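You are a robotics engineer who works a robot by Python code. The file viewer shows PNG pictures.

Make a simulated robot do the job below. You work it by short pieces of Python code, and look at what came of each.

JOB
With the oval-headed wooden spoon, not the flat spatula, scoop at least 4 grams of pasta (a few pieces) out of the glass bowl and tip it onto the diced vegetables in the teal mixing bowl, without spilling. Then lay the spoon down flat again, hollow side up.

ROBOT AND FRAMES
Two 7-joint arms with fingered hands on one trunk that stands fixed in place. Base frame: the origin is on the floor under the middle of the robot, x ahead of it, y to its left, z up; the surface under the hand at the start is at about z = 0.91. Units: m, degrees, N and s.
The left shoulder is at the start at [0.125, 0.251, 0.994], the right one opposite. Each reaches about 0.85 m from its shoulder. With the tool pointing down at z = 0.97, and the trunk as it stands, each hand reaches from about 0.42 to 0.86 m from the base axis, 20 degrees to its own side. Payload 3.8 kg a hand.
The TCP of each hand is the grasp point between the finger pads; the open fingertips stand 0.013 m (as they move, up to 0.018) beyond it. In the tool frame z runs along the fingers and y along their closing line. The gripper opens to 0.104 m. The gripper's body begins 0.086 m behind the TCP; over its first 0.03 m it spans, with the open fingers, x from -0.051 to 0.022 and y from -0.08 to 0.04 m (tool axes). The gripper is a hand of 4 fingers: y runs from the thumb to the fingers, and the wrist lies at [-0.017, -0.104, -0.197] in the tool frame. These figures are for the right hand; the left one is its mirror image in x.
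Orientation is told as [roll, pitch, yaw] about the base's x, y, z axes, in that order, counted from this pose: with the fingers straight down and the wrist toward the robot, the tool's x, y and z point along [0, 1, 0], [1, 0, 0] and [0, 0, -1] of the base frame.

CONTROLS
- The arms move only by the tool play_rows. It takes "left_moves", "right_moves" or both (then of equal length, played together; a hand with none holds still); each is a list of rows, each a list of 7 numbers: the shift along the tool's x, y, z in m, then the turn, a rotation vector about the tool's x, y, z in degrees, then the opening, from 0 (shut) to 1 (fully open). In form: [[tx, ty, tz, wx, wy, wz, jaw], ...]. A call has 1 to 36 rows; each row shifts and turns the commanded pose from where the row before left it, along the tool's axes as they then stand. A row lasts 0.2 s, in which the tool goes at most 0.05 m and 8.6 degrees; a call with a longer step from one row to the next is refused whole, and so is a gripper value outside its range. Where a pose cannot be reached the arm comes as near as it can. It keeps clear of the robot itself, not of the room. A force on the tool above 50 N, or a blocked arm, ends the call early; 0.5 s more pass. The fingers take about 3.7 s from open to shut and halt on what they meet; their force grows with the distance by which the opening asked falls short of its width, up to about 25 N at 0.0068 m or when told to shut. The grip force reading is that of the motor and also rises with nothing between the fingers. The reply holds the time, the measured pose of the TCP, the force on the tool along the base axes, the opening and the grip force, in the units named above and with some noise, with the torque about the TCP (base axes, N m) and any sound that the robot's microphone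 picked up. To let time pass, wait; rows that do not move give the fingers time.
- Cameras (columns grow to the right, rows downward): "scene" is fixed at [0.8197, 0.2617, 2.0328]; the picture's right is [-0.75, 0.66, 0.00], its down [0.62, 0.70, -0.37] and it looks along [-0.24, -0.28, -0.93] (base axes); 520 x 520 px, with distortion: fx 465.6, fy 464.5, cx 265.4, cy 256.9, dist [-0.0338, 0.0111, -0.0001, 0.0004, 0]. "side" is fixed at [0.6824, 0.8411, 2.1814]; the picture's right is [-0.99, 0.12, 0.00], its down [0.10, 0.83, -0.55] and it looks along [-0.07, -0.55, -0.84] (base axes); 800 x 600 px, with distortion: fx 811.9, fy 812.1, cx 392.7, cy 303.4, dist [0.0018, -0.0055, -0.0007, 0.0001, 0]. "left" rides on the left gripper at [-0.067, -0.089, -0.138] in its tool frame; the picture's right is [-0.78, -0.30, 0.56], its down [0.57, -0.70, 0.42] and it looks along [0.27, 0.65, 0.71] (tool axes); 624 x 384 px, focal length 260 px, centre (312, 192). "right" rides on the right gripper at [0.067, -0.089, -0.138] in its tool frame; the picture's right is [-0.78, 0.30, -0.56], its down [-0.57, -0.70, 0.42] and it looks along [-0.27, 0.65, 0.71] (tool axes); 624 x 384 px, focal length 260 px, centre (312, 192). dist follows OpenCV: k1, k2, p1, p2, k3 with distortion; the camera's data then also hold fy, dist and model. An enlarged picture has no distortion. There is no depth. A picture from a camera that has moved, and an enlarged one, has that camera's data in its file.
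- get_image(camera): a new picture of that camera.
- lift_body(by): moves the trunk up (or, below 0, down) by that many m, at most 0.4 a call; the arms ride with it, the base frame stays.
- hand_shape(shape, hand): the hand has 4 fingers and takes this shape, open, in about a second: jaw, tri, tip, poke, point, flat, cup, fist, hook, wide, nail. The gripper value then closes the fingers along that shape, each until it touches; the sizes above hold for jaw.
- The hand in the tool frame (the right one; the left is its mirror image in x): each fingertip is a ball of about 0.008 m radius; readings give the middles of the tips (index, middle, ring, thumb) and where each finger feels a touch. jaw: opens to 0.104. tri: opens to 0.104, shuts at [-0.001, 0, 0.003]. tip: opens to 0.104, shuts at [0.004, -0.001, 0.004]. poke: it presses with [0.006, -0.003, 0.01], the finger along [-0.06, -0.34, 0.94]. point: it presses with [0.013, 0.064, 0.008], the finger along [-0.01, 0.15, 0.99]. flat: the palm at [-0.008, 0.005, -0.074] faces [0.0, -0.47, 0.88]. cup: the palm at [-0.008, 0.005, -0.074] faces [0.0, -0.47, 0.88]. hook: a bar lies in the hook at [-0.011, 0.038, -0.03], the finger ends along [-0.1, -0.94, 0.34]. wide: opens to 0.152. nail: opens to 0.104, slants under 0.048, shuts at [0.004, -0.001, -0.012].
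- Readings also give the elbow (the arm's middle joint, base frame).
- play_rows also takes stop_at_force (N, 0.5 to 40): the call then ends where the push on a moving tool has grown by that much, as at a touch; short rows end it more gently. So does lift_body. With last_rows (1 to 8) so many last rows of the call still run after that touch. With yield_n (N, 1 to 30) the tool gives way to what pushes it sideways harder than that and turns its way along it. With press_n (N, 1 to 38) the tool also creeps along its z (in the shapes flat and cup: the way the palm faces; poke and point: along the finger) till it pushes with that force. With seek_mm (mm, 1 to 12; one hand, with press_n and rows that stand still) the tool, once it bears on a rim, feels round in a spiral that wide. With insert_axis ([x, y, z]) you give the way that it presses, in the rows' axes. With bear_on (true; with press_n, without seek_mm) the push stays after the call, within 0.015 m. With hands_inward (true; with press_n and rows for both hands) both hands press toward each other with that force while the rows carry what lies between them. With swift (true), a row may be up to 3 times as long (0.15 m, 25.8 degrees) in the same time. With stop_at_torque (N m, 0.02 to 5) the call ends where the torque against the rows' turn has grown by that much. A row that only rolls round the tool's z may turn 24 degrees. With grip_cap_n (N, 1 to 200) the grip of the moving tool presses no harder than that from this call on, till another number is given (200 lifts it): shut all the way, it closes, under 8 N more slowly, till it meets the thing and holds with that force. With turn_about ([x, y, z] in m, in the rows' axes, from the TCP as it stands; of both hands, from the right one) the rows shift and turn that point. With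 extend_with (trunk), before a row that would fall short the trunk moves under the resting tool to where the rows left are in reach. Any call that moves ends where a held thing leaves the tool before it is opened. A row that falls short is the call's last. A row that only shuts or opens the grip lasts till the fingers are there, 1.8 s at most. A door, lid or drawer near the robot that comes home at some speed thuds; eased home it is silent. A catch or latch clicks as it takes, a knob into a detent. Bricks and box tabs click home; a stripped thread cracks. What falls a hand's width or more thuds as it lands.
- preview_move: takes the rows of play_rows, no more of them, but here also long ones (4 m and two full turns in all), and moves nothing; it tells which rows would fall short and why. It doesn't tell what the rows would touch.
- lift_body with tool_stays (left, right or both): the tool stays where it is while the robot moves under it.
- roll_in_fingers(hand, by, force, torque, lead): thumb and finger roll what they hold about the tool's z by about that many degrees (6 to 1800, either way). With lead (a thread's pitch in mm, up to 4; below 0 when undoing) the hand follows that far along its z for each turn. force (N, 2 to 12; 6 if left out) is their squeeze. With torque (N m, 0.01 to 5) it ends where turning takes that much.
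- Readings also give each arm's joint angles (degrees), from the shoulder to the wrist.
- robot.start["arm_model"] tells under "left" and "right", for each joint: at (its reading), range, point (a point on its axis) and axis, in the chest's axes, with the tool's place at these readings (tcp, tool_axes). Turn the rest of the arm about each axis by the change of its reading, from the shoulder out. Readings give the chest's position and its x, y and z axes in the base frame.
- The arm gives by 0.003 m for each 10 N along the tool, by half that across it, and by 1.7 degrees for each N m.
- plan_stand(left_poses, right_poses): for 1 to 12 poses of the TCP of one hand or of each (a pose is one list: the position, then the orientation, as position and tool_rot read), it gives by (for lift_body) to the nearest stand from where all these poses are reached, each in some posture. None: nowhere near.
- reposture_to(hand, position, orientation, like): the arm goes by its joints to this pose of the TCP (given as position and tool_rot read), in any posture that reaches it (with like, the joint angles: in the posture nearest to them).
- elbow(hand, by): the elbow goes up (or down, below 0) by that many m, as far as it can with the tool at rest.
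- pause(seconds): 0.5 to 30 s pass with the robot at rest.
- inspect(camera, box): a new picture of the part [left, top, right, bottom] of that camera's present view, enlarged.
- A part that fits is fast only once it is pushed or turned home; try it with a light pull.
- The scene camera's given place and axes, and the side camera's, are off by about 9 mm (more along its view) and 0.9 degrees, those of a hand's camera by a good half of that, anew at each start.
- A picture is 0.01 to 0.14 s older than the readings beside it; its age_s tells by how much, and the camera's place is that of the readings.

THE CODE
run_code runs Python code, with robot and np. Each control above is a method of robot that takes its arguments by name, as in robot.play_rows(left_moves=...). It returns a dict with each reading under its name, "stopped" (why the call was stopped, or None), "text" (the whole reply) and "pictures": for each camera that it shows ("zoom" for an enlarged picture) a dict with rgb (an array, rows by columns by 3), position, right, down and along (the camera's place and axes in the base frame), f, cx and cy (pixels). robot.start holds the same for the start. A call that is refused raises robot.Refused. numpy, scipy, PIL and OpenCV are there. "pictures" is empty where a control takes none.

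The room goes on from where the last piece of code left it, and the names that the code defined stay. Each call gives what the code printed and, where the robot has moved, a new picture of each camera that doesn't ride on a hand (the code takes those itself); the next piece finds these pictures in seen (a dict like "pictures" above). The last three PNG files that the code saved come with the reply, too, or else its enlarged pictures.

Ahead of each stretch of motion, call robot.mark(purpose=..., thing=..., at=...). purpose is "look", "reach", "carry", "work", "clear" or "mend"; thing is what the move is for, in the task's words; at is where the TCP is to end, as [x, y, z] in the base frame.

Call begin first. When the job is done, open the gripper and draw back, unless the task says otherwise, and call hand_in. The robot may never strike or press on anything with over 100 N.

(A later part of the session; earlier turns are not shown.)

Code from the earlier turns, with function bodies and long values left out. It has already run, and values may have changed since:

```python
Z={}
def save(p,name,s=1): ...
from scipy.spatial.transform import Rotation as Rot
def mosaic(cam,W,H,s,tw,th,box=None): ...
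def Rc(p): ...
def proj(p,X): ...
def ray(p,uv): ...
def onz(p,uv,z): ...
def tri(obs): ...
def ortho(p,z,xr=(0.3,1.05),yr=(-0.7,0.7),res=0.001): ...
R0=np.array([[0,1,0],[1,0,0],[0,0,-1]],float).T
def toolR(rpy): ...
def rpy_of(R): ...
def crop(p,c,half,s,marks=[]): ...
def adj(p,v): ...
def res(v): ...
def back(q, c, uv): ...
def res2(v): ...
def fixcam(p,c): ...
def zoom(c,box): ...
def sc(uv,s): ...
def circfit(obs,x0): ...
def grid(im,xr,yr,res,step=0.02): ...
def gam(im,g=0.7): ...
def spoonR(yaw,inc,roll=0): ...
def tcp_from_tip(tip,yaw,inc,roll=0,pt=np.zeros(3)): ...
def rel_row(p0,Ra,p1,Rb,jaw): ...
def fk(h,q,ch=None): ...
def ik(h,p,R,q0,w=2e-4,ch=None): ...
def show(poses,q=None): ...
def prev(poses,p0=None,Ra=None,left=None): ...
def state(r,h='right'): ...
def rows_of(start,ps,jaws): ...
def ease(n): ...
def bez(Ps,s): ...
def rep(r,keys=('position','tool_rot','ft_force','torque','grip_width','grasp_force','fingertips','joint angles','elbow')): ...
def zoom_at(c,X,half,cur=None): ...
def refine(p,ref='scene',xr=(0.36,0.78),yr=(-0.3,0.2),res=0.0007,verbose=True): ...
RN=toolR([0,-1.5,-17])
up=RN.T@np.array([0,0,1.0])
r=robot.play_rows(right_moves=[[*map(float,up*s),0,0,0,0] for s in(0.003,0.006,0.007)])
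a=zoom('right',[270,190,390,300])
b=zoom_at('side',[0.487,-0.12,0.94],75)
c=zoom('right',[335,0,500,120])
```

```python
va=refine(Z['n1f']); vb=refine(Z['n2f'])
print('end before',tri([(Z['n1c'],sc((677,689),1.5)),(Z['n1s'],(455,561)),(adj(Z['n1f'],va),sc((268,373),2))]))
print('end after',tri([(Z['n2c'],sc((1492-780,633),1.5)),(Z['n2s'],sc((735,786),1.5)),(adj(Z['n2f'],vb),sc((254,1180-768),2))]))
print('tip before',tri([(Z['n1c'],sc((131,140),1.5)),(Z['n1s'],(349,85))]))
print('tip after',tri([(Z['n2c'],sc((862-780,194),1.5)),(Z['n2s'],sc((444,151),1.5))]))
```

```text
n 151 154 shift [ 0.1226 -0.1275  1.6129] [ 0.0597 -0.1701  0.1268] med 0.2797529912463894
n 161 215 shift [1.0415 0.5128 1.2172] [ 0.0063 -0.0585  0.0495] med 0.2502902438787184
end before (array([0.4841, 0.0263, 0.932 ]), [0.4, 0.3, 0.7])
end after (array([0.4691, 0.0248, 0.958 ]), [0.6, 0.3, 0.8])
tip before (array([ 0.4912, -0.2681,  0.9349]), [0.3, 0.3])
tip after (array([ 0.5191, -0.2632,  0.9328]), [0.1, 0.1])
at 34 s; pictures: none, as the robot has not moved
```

```python
p,R=state(r); pin=np.array([0.0037,-0.0029,-0.0128]); P0n=p+R@pin; print(P0n)
P1n=np.array([0.4765,0.0605,0.9335])
ps=[]
n=14
for i in range(1,n+1):
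    t=i/n; s=t*t*(3-2*t); u=min(1,t/0.45); u=u*u*(3-2*u); w=np.clip((t-0.5)/0.5,0,1); w=w*w*(3-2*w)
    Rr=toolR([-0.2,-1.6,-16.9-10*u])
    Pn=np.array([P0n[0]+(P1n[0]-P0n[0])*u,P0n[1]+(P1n[1]-P0n[1])*s,P0n[2]+(P1n[2]-P0n[2])*w])
    ps.append((Pn-Rr@pin,Rr))
rows=rows_of((p,R),ps,0)
pv=robot.preview_move(right_moves=rows)['text']; print(pv)
if pv.startswith('every'):
    robot.mark(purpose='mend',thing='oval-headed wooden spoon',at=list(map(float,ps[-1][0])))
    r=robot.play_rows(right_moves=rows); rep(r)
    a=zoom('right',[10,6,614,378]); save(gam(a['rgb']),'a.png',2)
    b=zoom_at('side',[0.477,0.02,0.94],85); save(gam(b['rgb']),'b.png',1.5)
    c=zoom_at('scene',[0.477,0.02,0.94],60); save(gam(c['rgb']),'c.png',2)
```

```text
[ 0.4849 -0.0768  0.9475]
rows 14 max step 0.0146 m 2.33 deg
every row is in reach
right fingertips at the last pose, as now bent (base frame): [[0.488, 0.059, 0.933], [0.47, 0.047, 0.978], [0.459, 0.031, 0.985], [0.466, 0.06, 0.935]]
stopped None clock 37.1
clock: 37.1
right_position: [0.4786, 0.0549, 0.9202]
right_tool_rot: [-0.1, -1.9, -26.9]
right_ft_force: [0.1, -0.5, -0.3]
right_torque: [-0.01, -0.01, 0.02]
right_grip_width: 0.0055
right_grasp_force: 15.9
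right_shape: nail
right_fingertips: [[0.0086, 0.0069, -0.0125], [-0.011, -0.0017, -0.057], [-0.0303, -0.0045, -0.0638], [-0.0006, -0.0126, -0.0137]]
right_touch: [[0.0058, 0.003, -0.0119], -, -, [0.002, -0.0081, -0.0135]]
right_joint angles: [140.1, -3.0, -95.9, 102.4, 91.3, -100.8, 127.5]
right_elbow: [0.39, -0.2043, 1.1672]
right joints allow a turn about the tool's z of: [80.0, -260.0]
trunk travel left (down, up): [-0.149, 0.607]
chest position: [0.1096, 0.0021, 0.997]
at 37 s; pictures: scene, side, a.png, b.png, c.png
```

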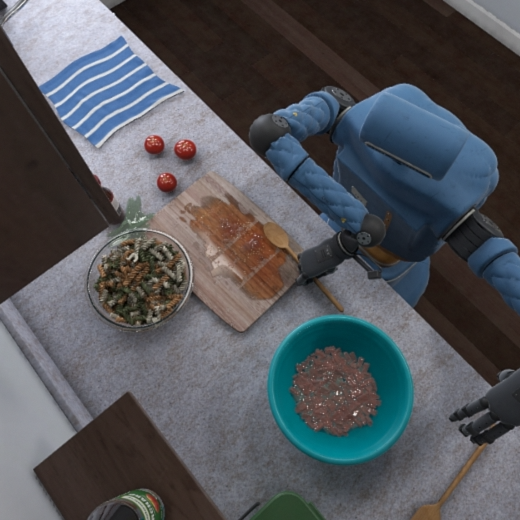

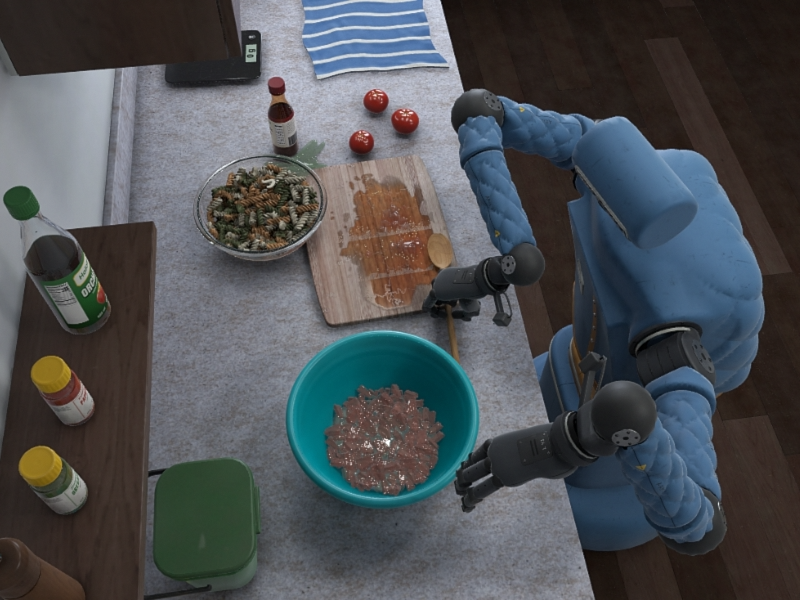

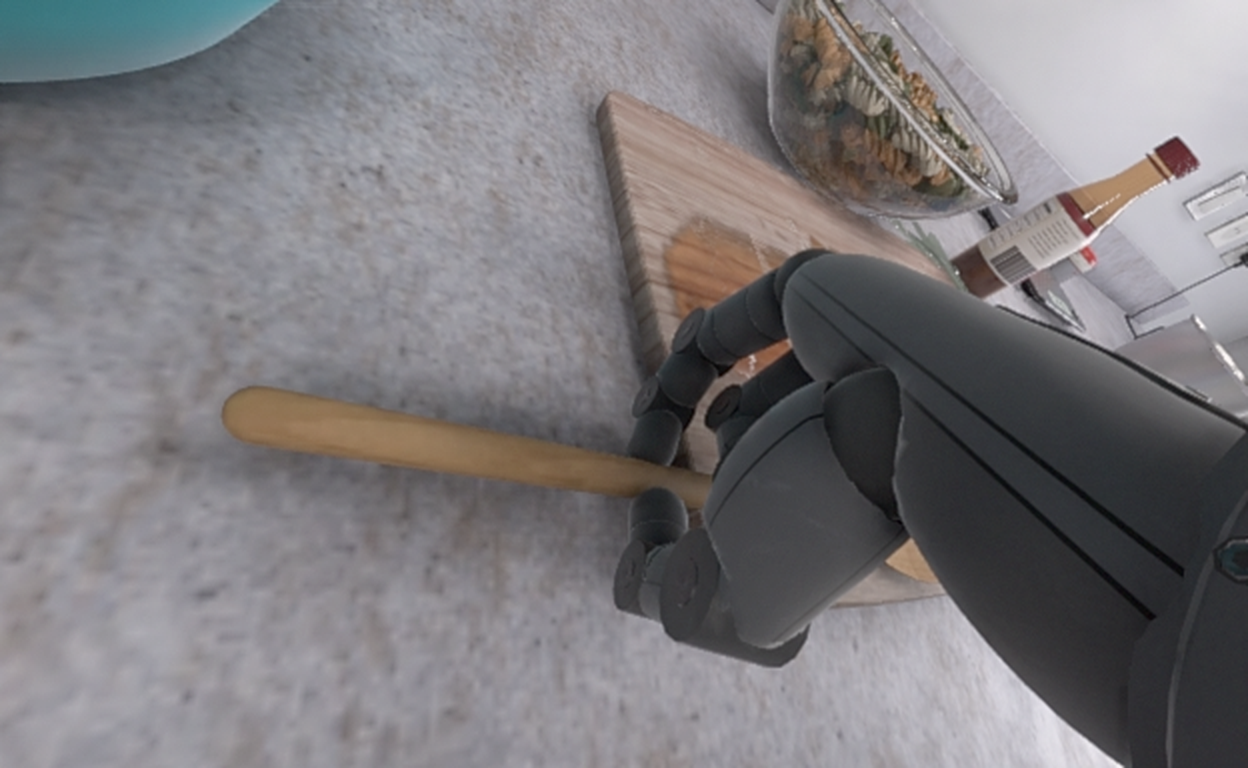

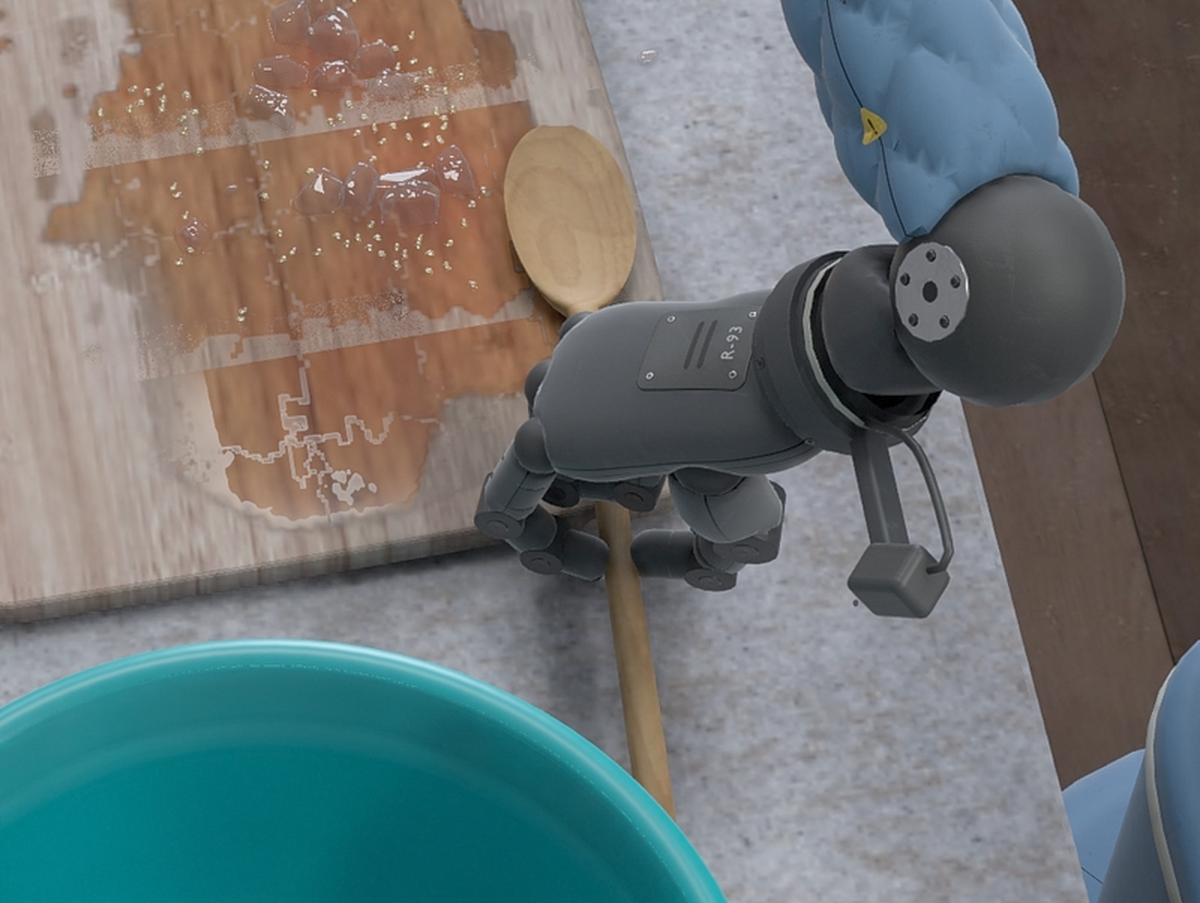

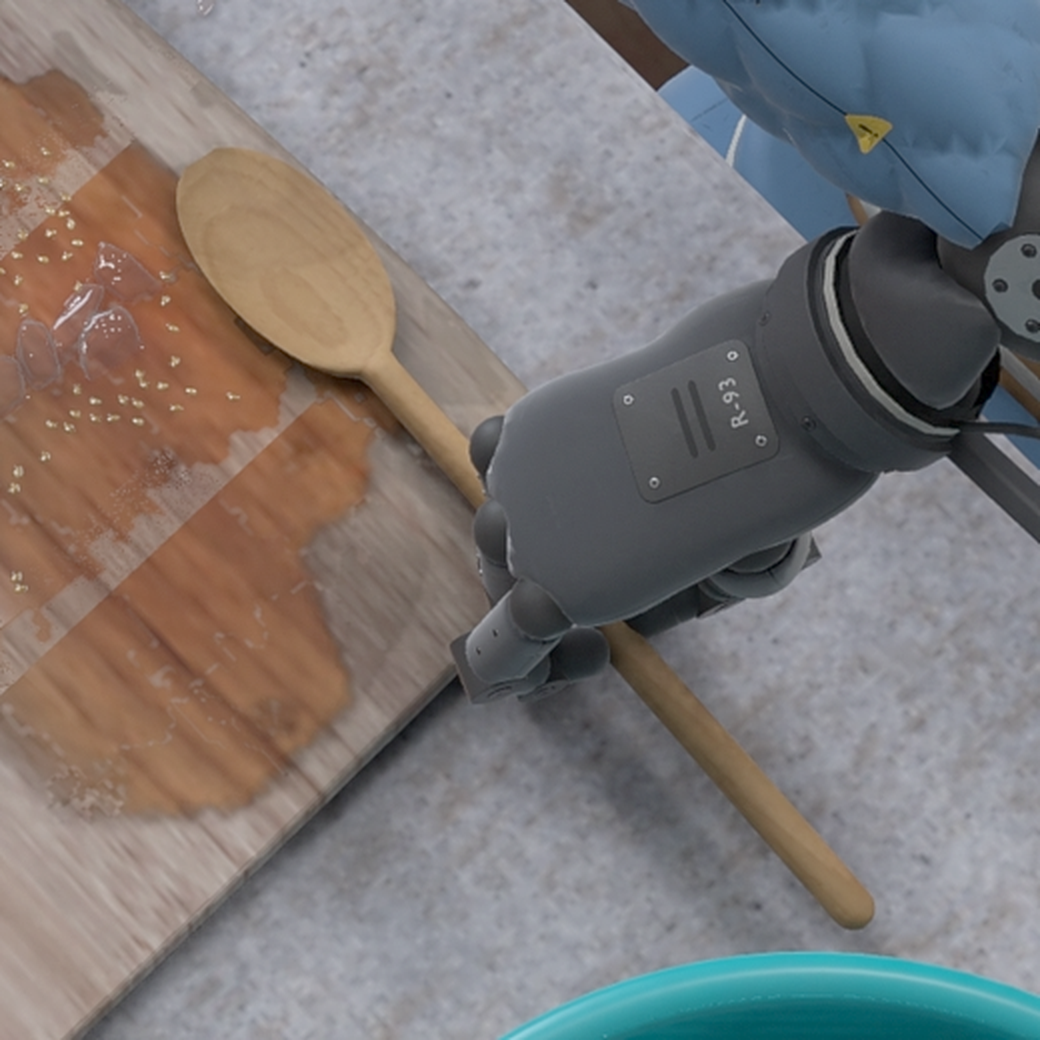

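```python
print(onz(c,sc([(196,160)],2),0.9375),onz(c,sc([(377,365),(850,905)],2),0.9325))
p,R=state(r)
rp0=np.array(r['right_tool_rot']); rp1=np.array([4,-15,-3.0])
ps=[(p,R),(p,R)]
for s in ease(7): ps.append((bez([p,p+[0,0,0.035],[0.476,0.046,0.964]],s),toolR(rp0+(rp1-rp0)*s**1.5)))
rows=rows_of((p,R),ps,[0.2,0.2]+[0.2]*7); rows=rows[1:]
robot.mark(purpose='mend',thing='oval-headed wooden spoon',at=[0.476,0.045,0.934])
r=robot.play_rows(right_moves=rows); print(r['stopped'])
r=robot.hand_shape(shape='jaw',hand='right'); rep(r)
a=zoom('right',[10,6,614,378]); save(gam(a['rgb']),'a.png',2)
b=zoom_at('side',[0.477,0.02,0.94],85); save(gam(b['rgb']),'b.png',1.5)
c=zoom_at('scene',[0.477,0.02,0.94],60); save(gam(c['rgb']),'c.png',2)
```

```text
[[ 0.4711 -0.1295  0.9375]] [[ 0.473  -0.0464  0.9325]
 [ 0.4824  0.1612  0.9325]]
rows 9 max step 0.0107 m 6.92 deg
None
stopped None clock 40.8
clock: 40.8
right_position: [0.476, 0.0466, 0.9643]
right_tool_rot: [4.1, -14.8, -3.2]
right_ft_force: [0.6, -0.7, 0.0]
right_torque: [-0.03, 0.0, -0.02]
right_grip_width: 0.0934
right_grasp_force: 0.1
right_shape: jaw
right_fingertips: [[0.0128, 0.0564, 0.0033], [-0.0106, 0.0557, 0.0044], [-0.034, 0.0497, 0.0018], [-0.0002, -0.0592, 0.0018]]
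right_joint angles: [144.2, 7.5, -92.5, 120.2, 75.3, -92.6, 117.1]
right_elbow: [0.3791, -0.2607, 1.1929]
trunk travel left (down, up): [-0.149, 0.607]
chest position: [0.1096, 0.0018, 0.997]
at 41 s; pictures: scene, side, a.png, b.png, c.png
```

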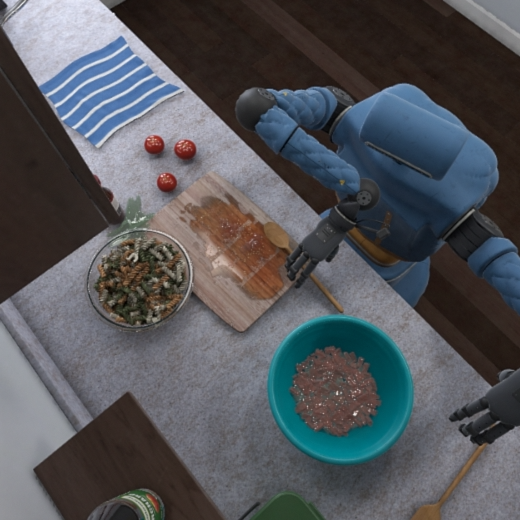

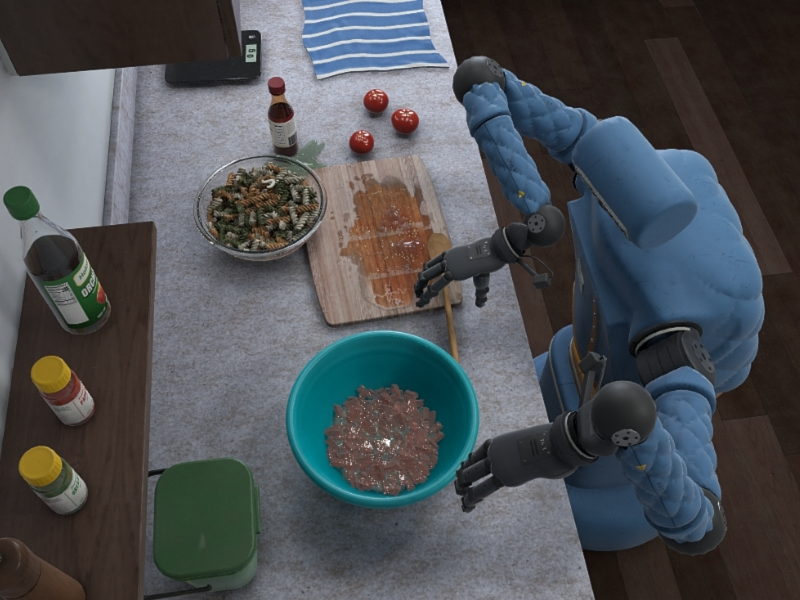

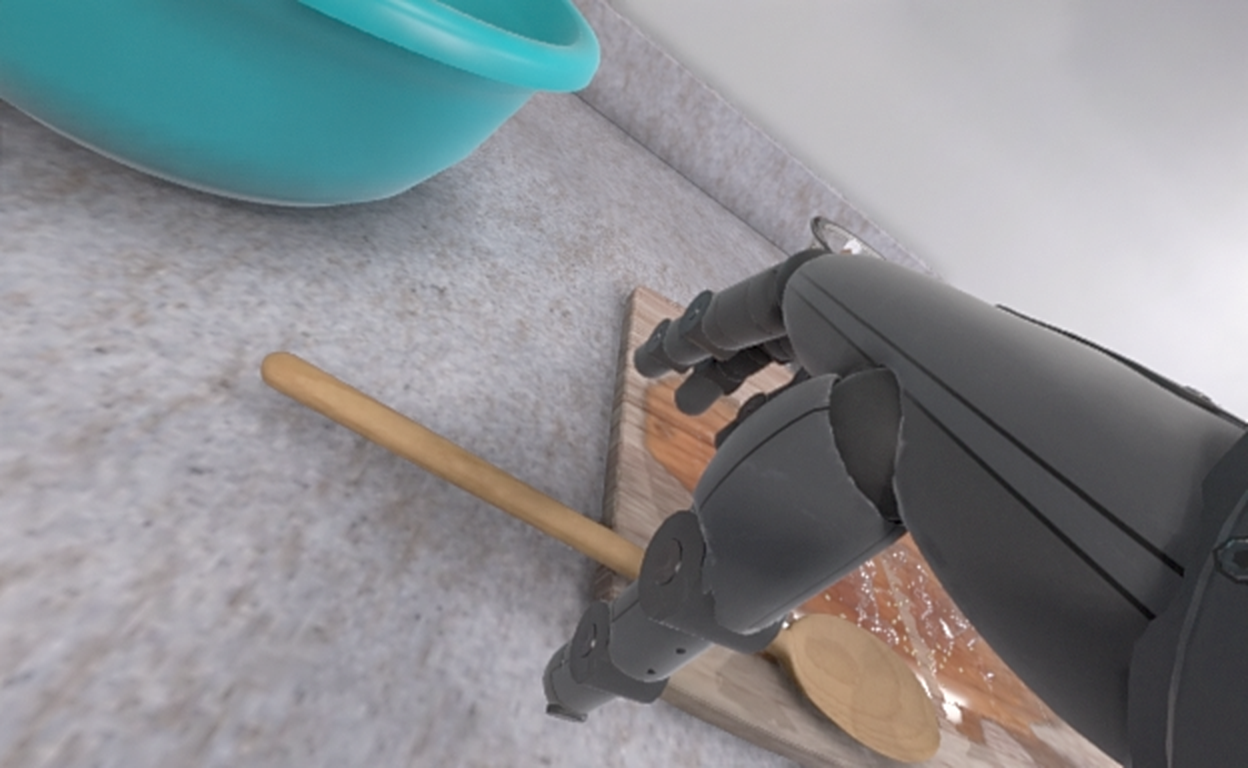

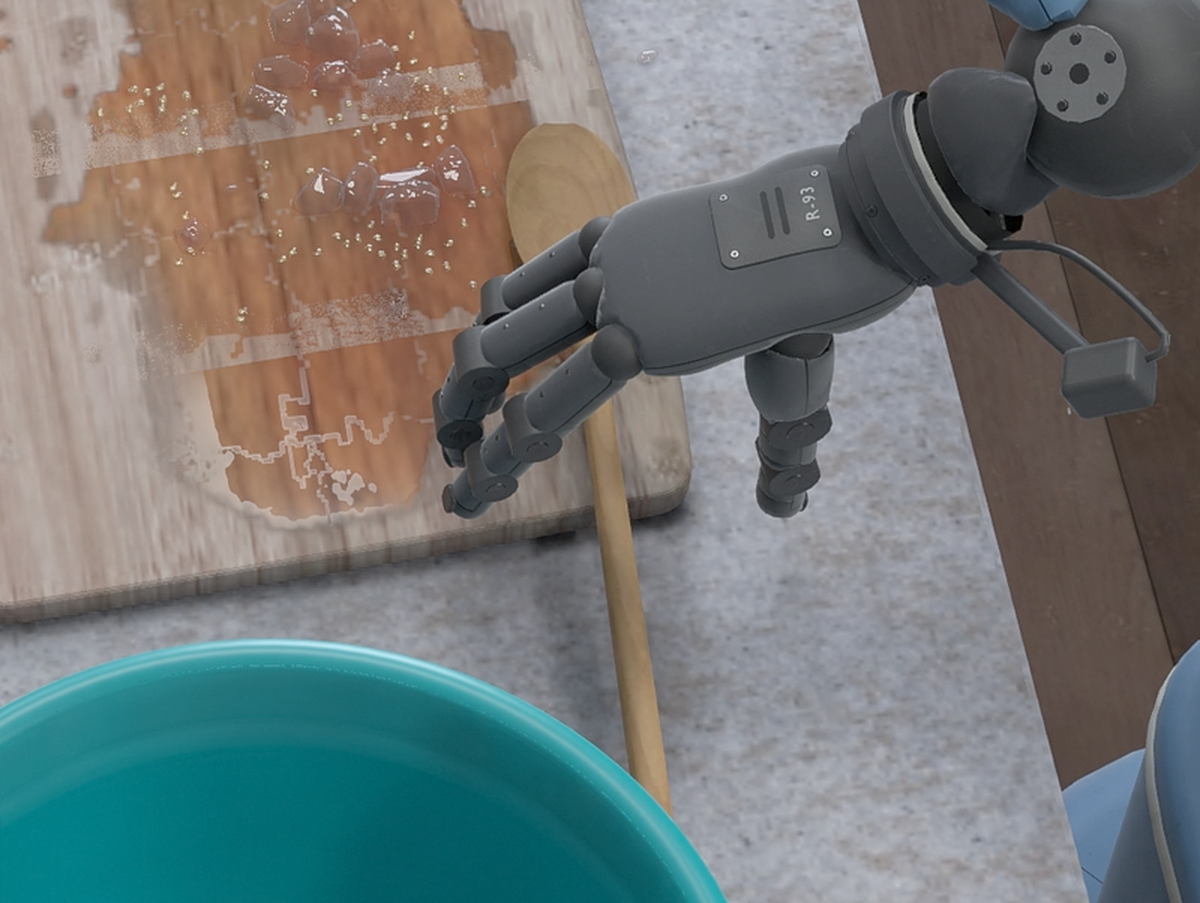

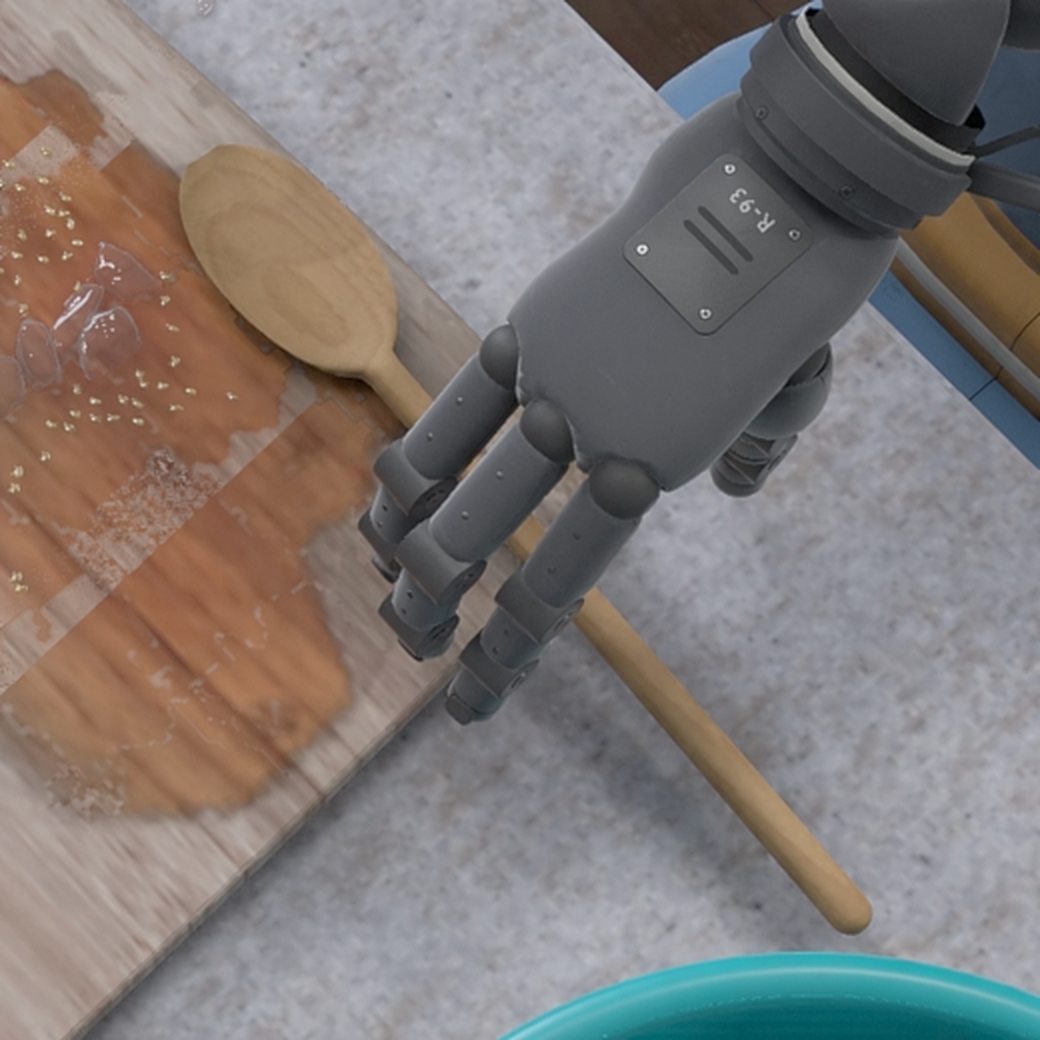

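```python
va=refine(a,yr=(-0.2,0.3))
E,e=tri([(c,sc((848,910),2)),(adj(a,va),sc((283,372),2))]); print('end',E,e)
N=onz(c,sc([(379,364)],2),0.9322)[0]; print('neck',N)
print('edge',onz(b,sc([(640,499),(560,512)],1.5),0.9255))
hd=(E-N)/np.linalg.norm(E-N); yaw=-np.degrees(np.arctan2(hd[0],hd[1])); print(hd,yaw)
Hc=N+hd*(0.0455-N[1])/hd[1]; print(Hc)
RG=(Rot.from_euler('z',yaw,degrees=True)*Rot.from_euler('y',-15,degrees=True)*Rot.from_euler('x',4,degrees=True)).as_matrix()@R0
tgt=Hc-RG@np.array([0,0.0,0.0022])-np.array([0,0,0.0005]); print(tgt,rpy_of(RG))
p,R=state(r)
n=14
ps=[(bez([p,tgt],s),Rot.from_rotvec(s*Rot.from_matrix(RG@R.T).as_rotvec()).as_matrix()@R) for s in ease(n)**1.5]
r=robot.play_rows(right_moves=rows_of((p,R),ps,np.maximum(0.19,0.92-np.arange(1,n+1)*0.062))); rep(r)
Z['h0']=zoom('right',[285,205,375,300]); save(gam(Z['h0']['rgb'],0.5),'a.png',2)
Z['h0s']=zoom_at('side',[0.478,0.04,0.94],40); save(gam(Z['h0s']['rgb'],0.5),'b.png',1.5)
```

```text
n 8 381 shift [ 0.5736 -0.1585  0.8973] [ 0.0568 -0.0715  0.0286] med 0.20604425996124828
end [0.4828 0.1619 0.9294] [0.3, 0.3]
neck [ 0.4722 -0.0463  0.9322]
edge [[0.4653 0.0308 0.9255]
 [0.4942 0.0326 0.9255]]
[ 0.0506  0.9986 -0.0136] -2.8986123364200376
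[0.4769 0.0455 0.9309]
[0.4763 0.0454 0.9326] [  4.     -15.      -2.8986]
rows 14 max step 0.0039 m 0.04 deg
stopped None clock 45.0
clock: 45.0
right_position: [0.4772, 0.0448, 0.9336]
right_tool_rot: [3.8, -15.1, -2.6]
right_ft_force: [-0.5, 0.0, 0.1]
right_torque: [-0.05, 0.01, -0.01]
right_grip_width: 0.0178
right_grasp_force: 0.1
right_shape: jaw
right_fingertips: [[0.0077, 0.0157, 0.0036], [-0.0107, 0.0155, 0.0043], [-0.0309, 0.0182, 0.0001], [-0.0006, -0.016, 0.0019]]
right_touch: [-, [-0.0155, 0.014, 0.0132], -, -]
right_joint angles: [142.3, 6.6, -96.0, 123.0, 71.6, -91.6, 120.8]
right_elbow: [0.3889, -0.2582, 1.1831]
right joints allow a turn about the tool's z of: [70.0, -260.0]
trunk travel left (down, up): [-0.149, 0.607]
chest position: [0.1095, 0.0018, 0.9971]
at 45 s; pictures: scene, side, a.png, b.png
```

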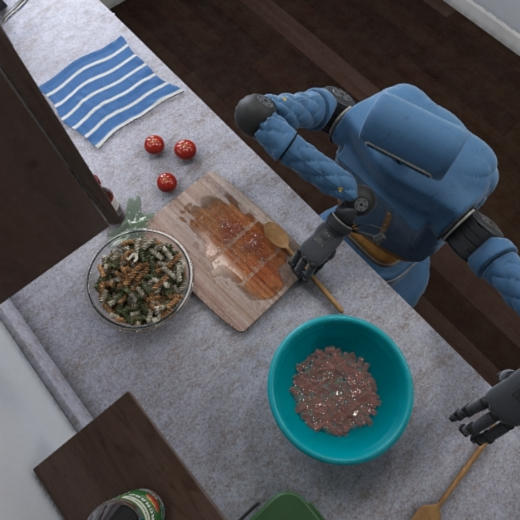

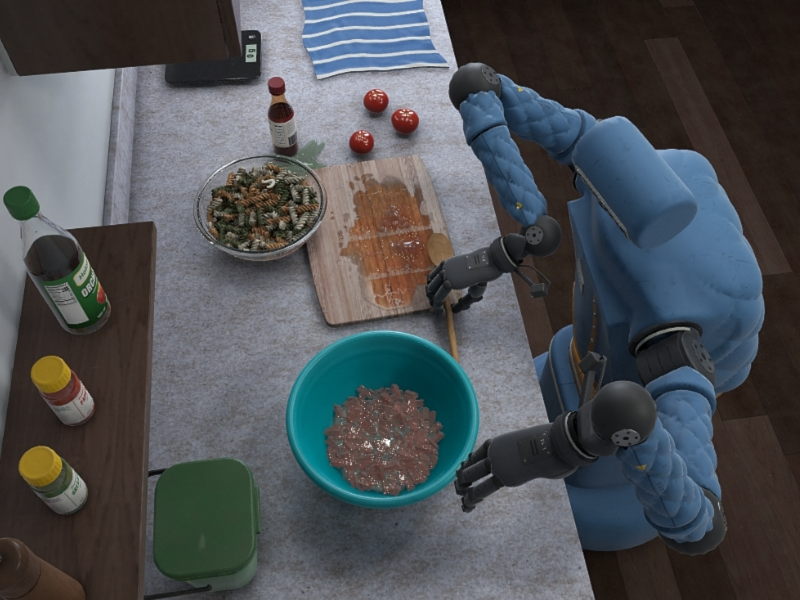

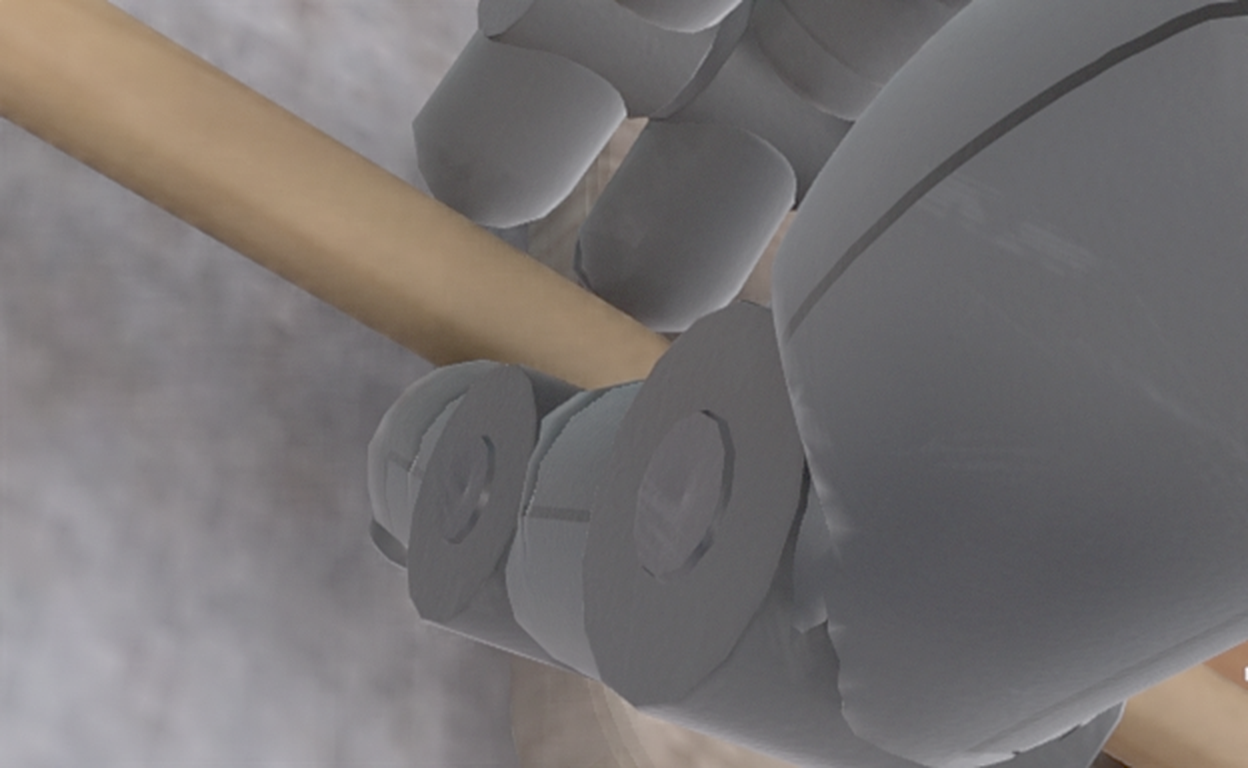

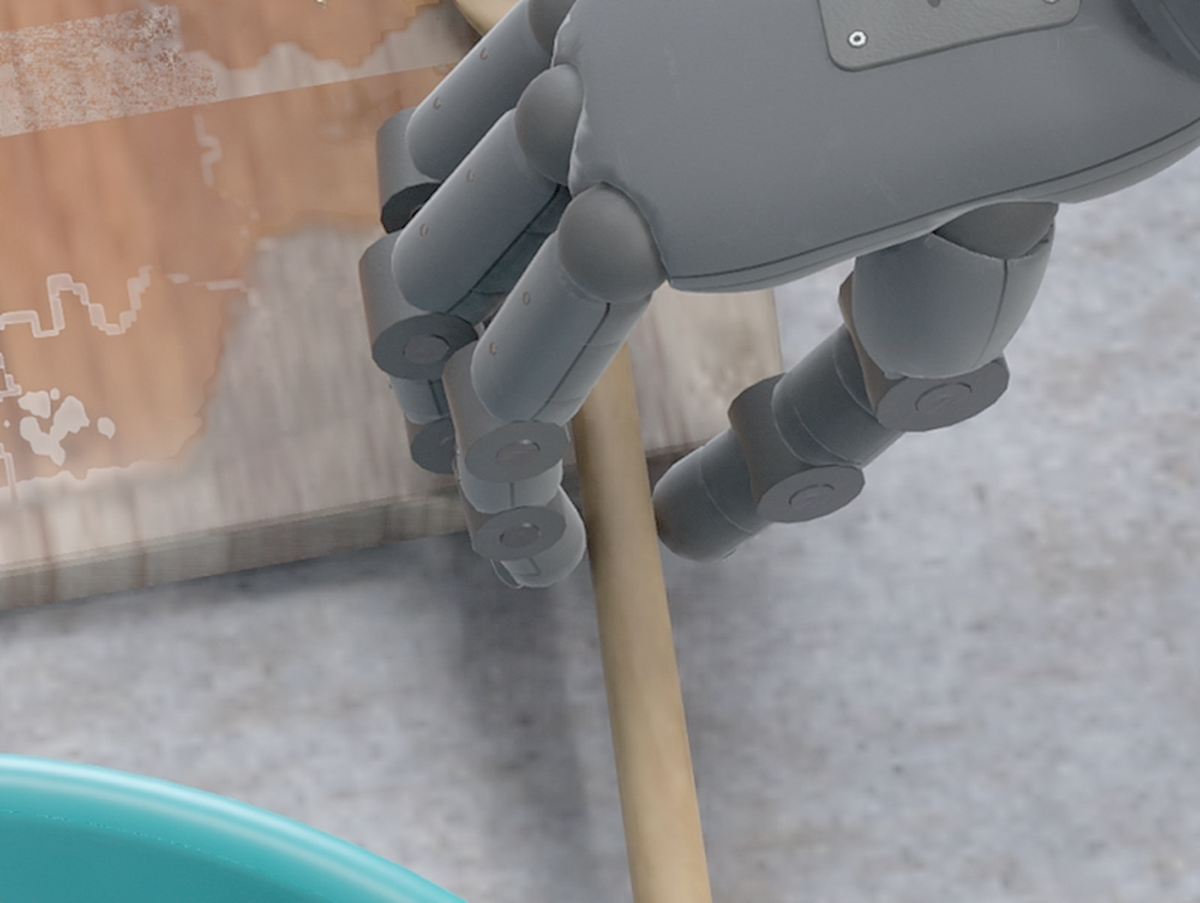

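```python
def line3(obs):
    ns=[];ds=[]
    for q,u in obs:
        d=ray(q,u); n_=np.cross(d[0],d[1]); n_/=np.linalg.norm(n_); ns.append(n_); ds.append(n_@q['position'])
    ns=np.array(ns); dirn=np.linalg.svd(ns)[2][-1]
    return np.linalg.lstsq(np.vstack([ns,dirn]),np.r_[ds,0],rcond=None)[0],dirn
va=refine(zoom('right',[10,6,614,378]),yr=(-0.2,0.3)); A=adj(Z['h0'],va); B=Z['h0s']
L0,Ld=line3([(A,sc([(100,87.5),(430,279)],2)),(B,sc([(605,400),(671.5,900)],1.5))])
p,R=state(r)
L0t,Ldt=R.T@(L0-p),R.T@Ld; Ldt/=Ldt[0]; L0t-=Ldt*L0t[0]; print('axis in tool',L0t,Ldt)
for n_,u1,u2 in[('idx',(502,140),(540,541)),('thumb',(468,458),(700,515))]:
    X,e=tri([(A,sc(u1,2)),(B,sc(u2,1.5))]); Xt=R.T@(X-p); print(n_,Xt,Xt-(L0t+Ldt*Xt[0]),e)
```

```text
n 0 330 shift [1.7087 0.1703 0.0287] [ 0.038  -0.1378  0.1108] med 0.18212244778804954
axis in tool [ 0.     -0.0004  0.0015] [ 1.     -0.0024  0.1003]
idx [0.008  0.0148 0.0011] [ 0.      0.0152 -0.0012] [0.2, 0.2]
thumb [ 0.0013 -0.0138 -0.    ] [ 0.     -0.0134 -0.0016] [0.2, 0.2]
at 45 s; pictures: 157_zoom.png
```

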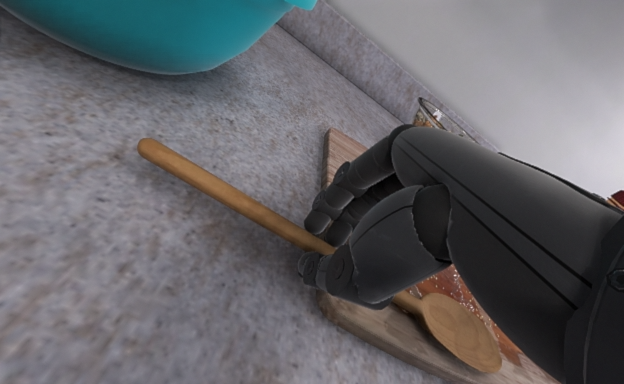

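```python
robot.mark(purpose='reach',thing='oval-headed wooden spoon',at=[0.477,0.05,0.932])
r=robot.play_rows(right_moves=[[0.003,0,0.0003,-1.5,0,0,0.19],[0.002,-0.0003,0.0009,-1.5,0,0,0.19],[0,0,0.0008,0,0,0,0.16],[0,0,0,0,0,0,0],[0,0,0,0,0,0,0]],grip_cap_n=12); rep(r)
Z['h1']=zoom('right',[285,205,375,300]); save(gam(Z['h1']['rgb'],0.5),'a.png',2)
Z['h1s']=zoom_at('side',[0.478,0.04,0.94],40); save(gam(Z['h1s']['rgb'],0.5),'b.png',1.5)
Z['h1f']=zoom('right',[10,6,614,378]); save(gam(Z['h1f']['rgb']),'c.png',2)
```

```text
stopped None clock 47.4
clock: 47.4
right_position: [0.477, 0.0502, 0.9313]
right_tool_rot: [3.8, -18.2, -3.1]
right_ft_force: [1.7, -0.5, 3.7]
right_mean force: [1.33, -0.59, 3.16]
right_torque: [-0.12, -0.05, 0.01]
right_grip_width: 0.0061
right_grasp_force: 11.5
right_shape: jaw
right_fingertips: [[0.0076, 0.0109, 0.004], [-0.0105, 0.0108, 0.0036], [-0.0298, 0.0105, 0.0014], [0.0, -0.0124, 0.0029]]
right_touch: [[0.0075, 0.0057, 0.0043], [-0.0108, 0.0051, 0.0046], [-0.0344, 0.0079, 0.0065], [0.0, -0.0063, 0.0029]]
right_joint angles: [142.8, 4.2, -96.9, 123.3, 69.2, -93.3, 123.7]
right_elbow: [0.3869, -0.2472, 1.185]
right joints allow a turn about the tool's z of: [90.0, -270.0]
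trunk travel left (down, up): [-0.149, 0.607]
chest position: [0.1095, 0.0019, 0.9971]
at 47 s; pictures: scene, side, a.png, b.png, c.png
```

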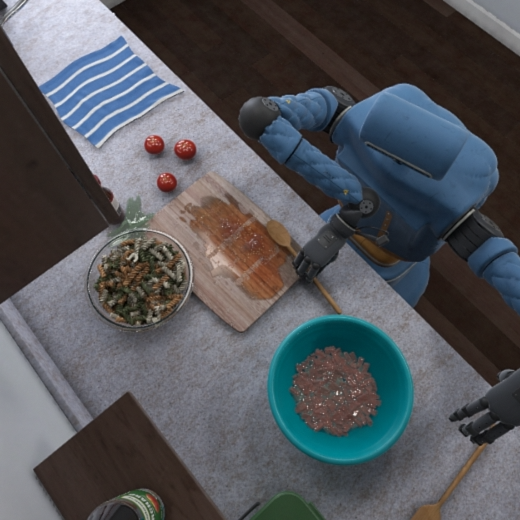

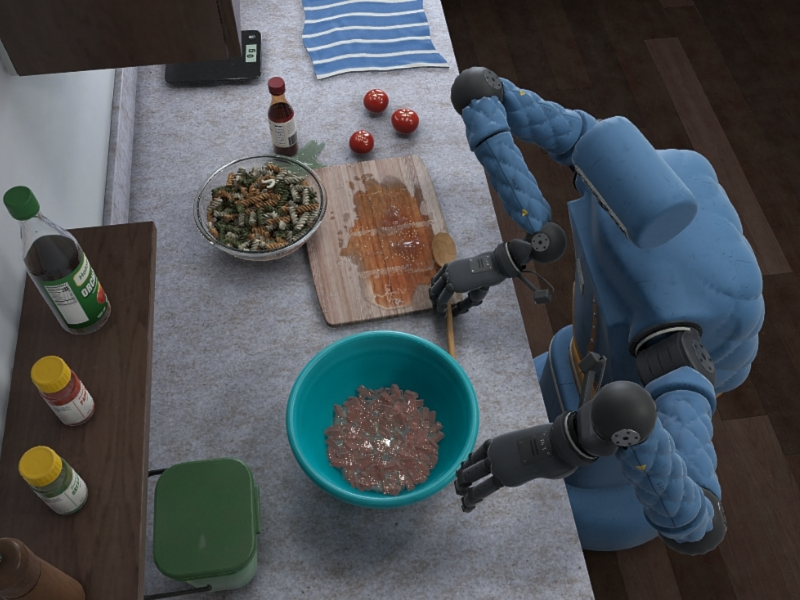

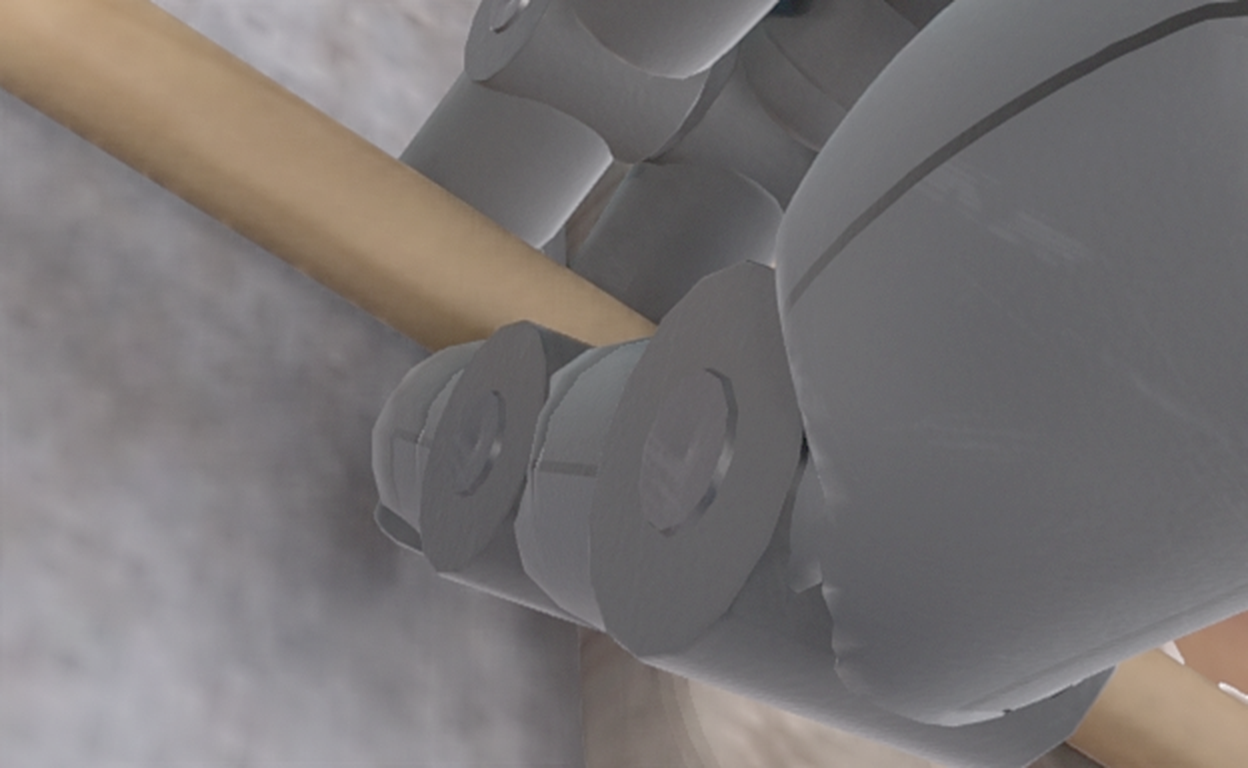

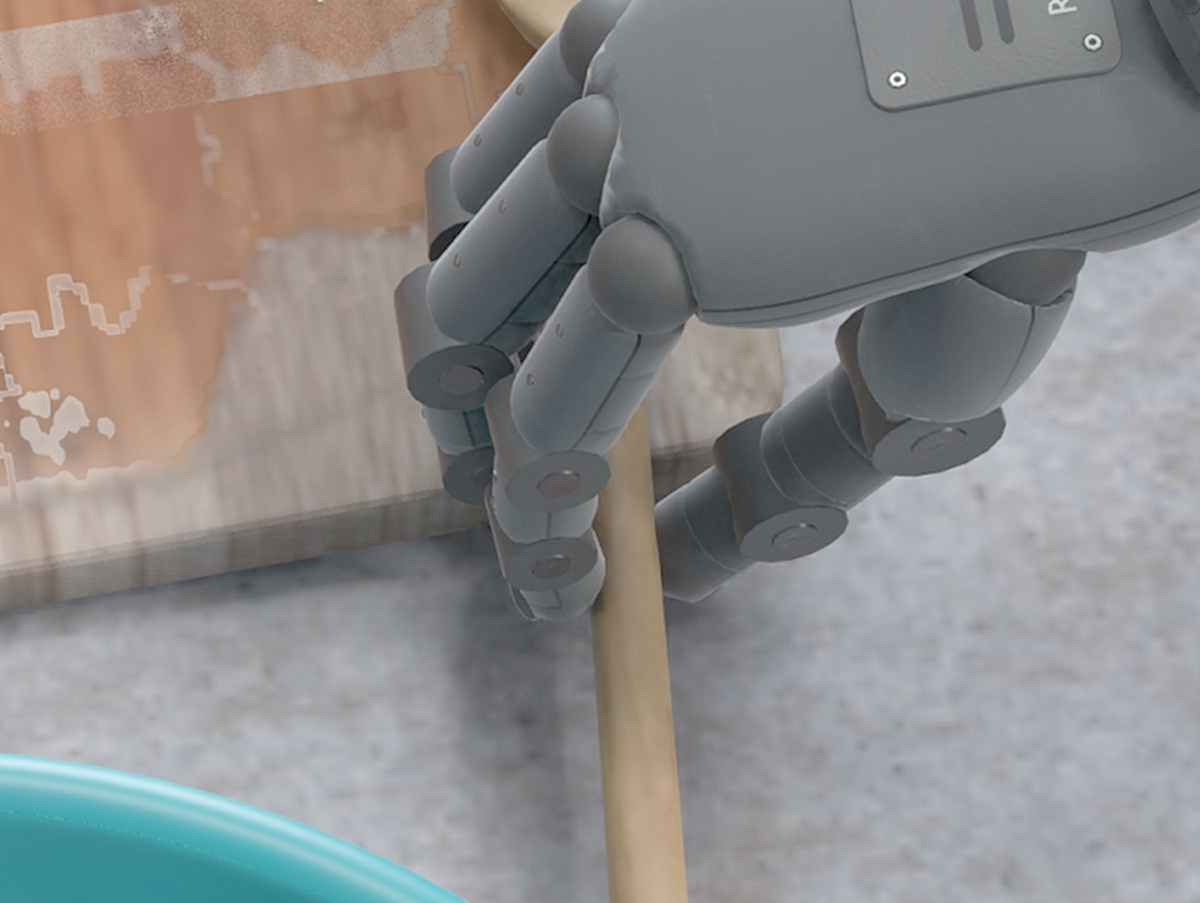

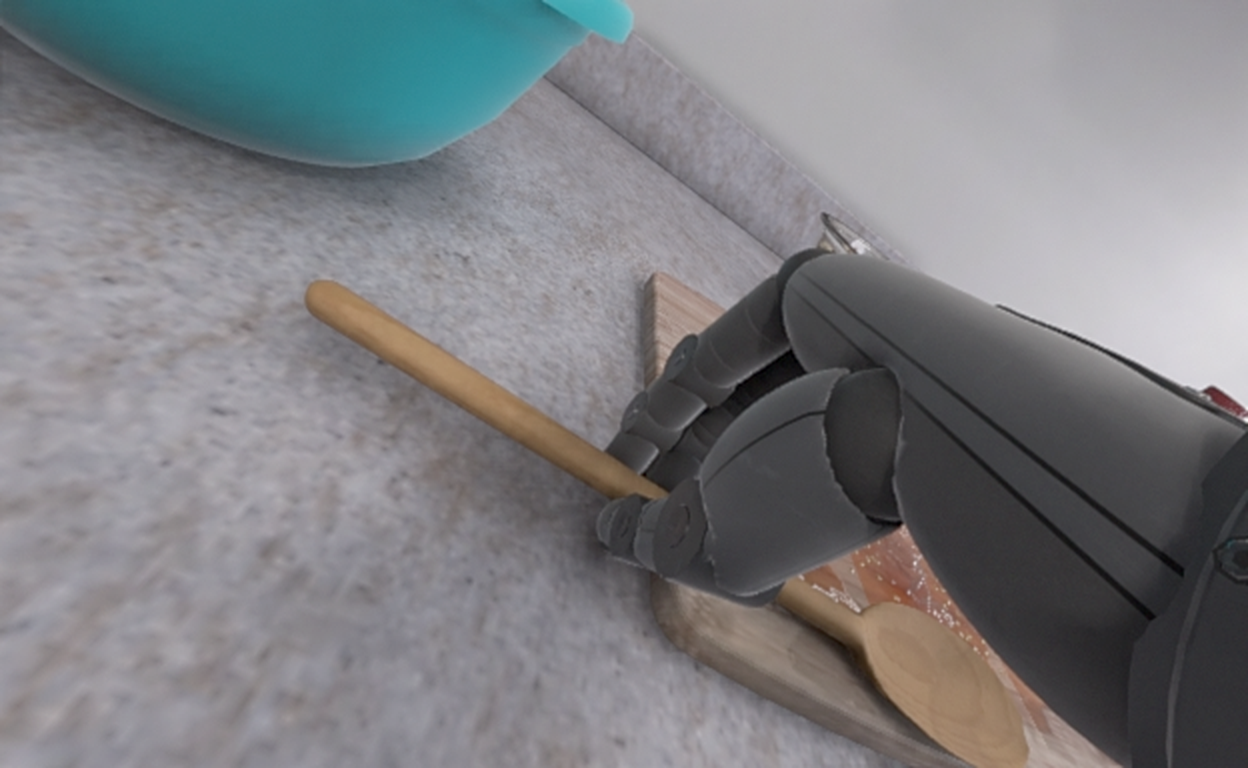

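```python
p,R=state(r); up=R.T@np.array([0,0,1.0])
robot.mark(purpose='carry',thing='oval-headed wooden spoon',at=[0.74,0.02,1.12])
r=robot.play_rows(right_moves=[[*map(float,up*s),0,0,0,0] for s in(0.001,0.002,0.005,0.007,0.005)],grip_cap_n=20); rep(r)
Z['h2']=zoom('right',[285,205,375,300]); save(gam(Z['h2']['rgb'],0.5),'a.png',2)
Z['h2s']=zoom_at('side',[0.477,0.02,0.95],85); Z['h2c']=zoom_at('scene',[0.477,0.02,0.95],60); save(gam(Z['h2c']['rgb']),'b.png',2)
Z['h2f']=zoom('right',[10,6,614,378]); save(gam(Z['h2f']['rgb']),'c.png',2)
```

```text
stopped None clock 48.8
clock: 48.8
right_position: [0.4762, 0.0502, 0.9504]
right_tool_rot: [4.0, -18.1, -3.3]
right_ft_force: [0.4, -0.6, 0.1]
right_torque: [0.04, 0.0, -0.02]
right_grip_width: 0.0056
right_grasp_force: 20.1
right_shape: jaw
right_fingertips: [[0.0076, 0.0109, 0.004], [-0.0101, 0.0095, 0.004], [-0.0297, 0.01, -0.0004], [0.0, -0.0124, 0.0029]]
right_touch: [[0.0083, 0.0054, 0.0036], [-0.0117, 0.0054, 0.0034], [-0.0297, 0.004, -0.0001], [0.0001, -0.0056, 0.0029]]
right_joint angles: [144.6, 5.3, -95.5, 122.1, 71.6, -92.7, 121.4]
right_elbow: [0.3799, -0.2507, 1.1924]
right joints allow a turn about the tool's z of: [70.0, -260.0]
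trunk travel left (down, up): [-0.149, 0.607]
chest position: [0.1092, 0.0019, 0.9975]
at 49 s; pictures: scene, side, a.png, b.png, c.png
```

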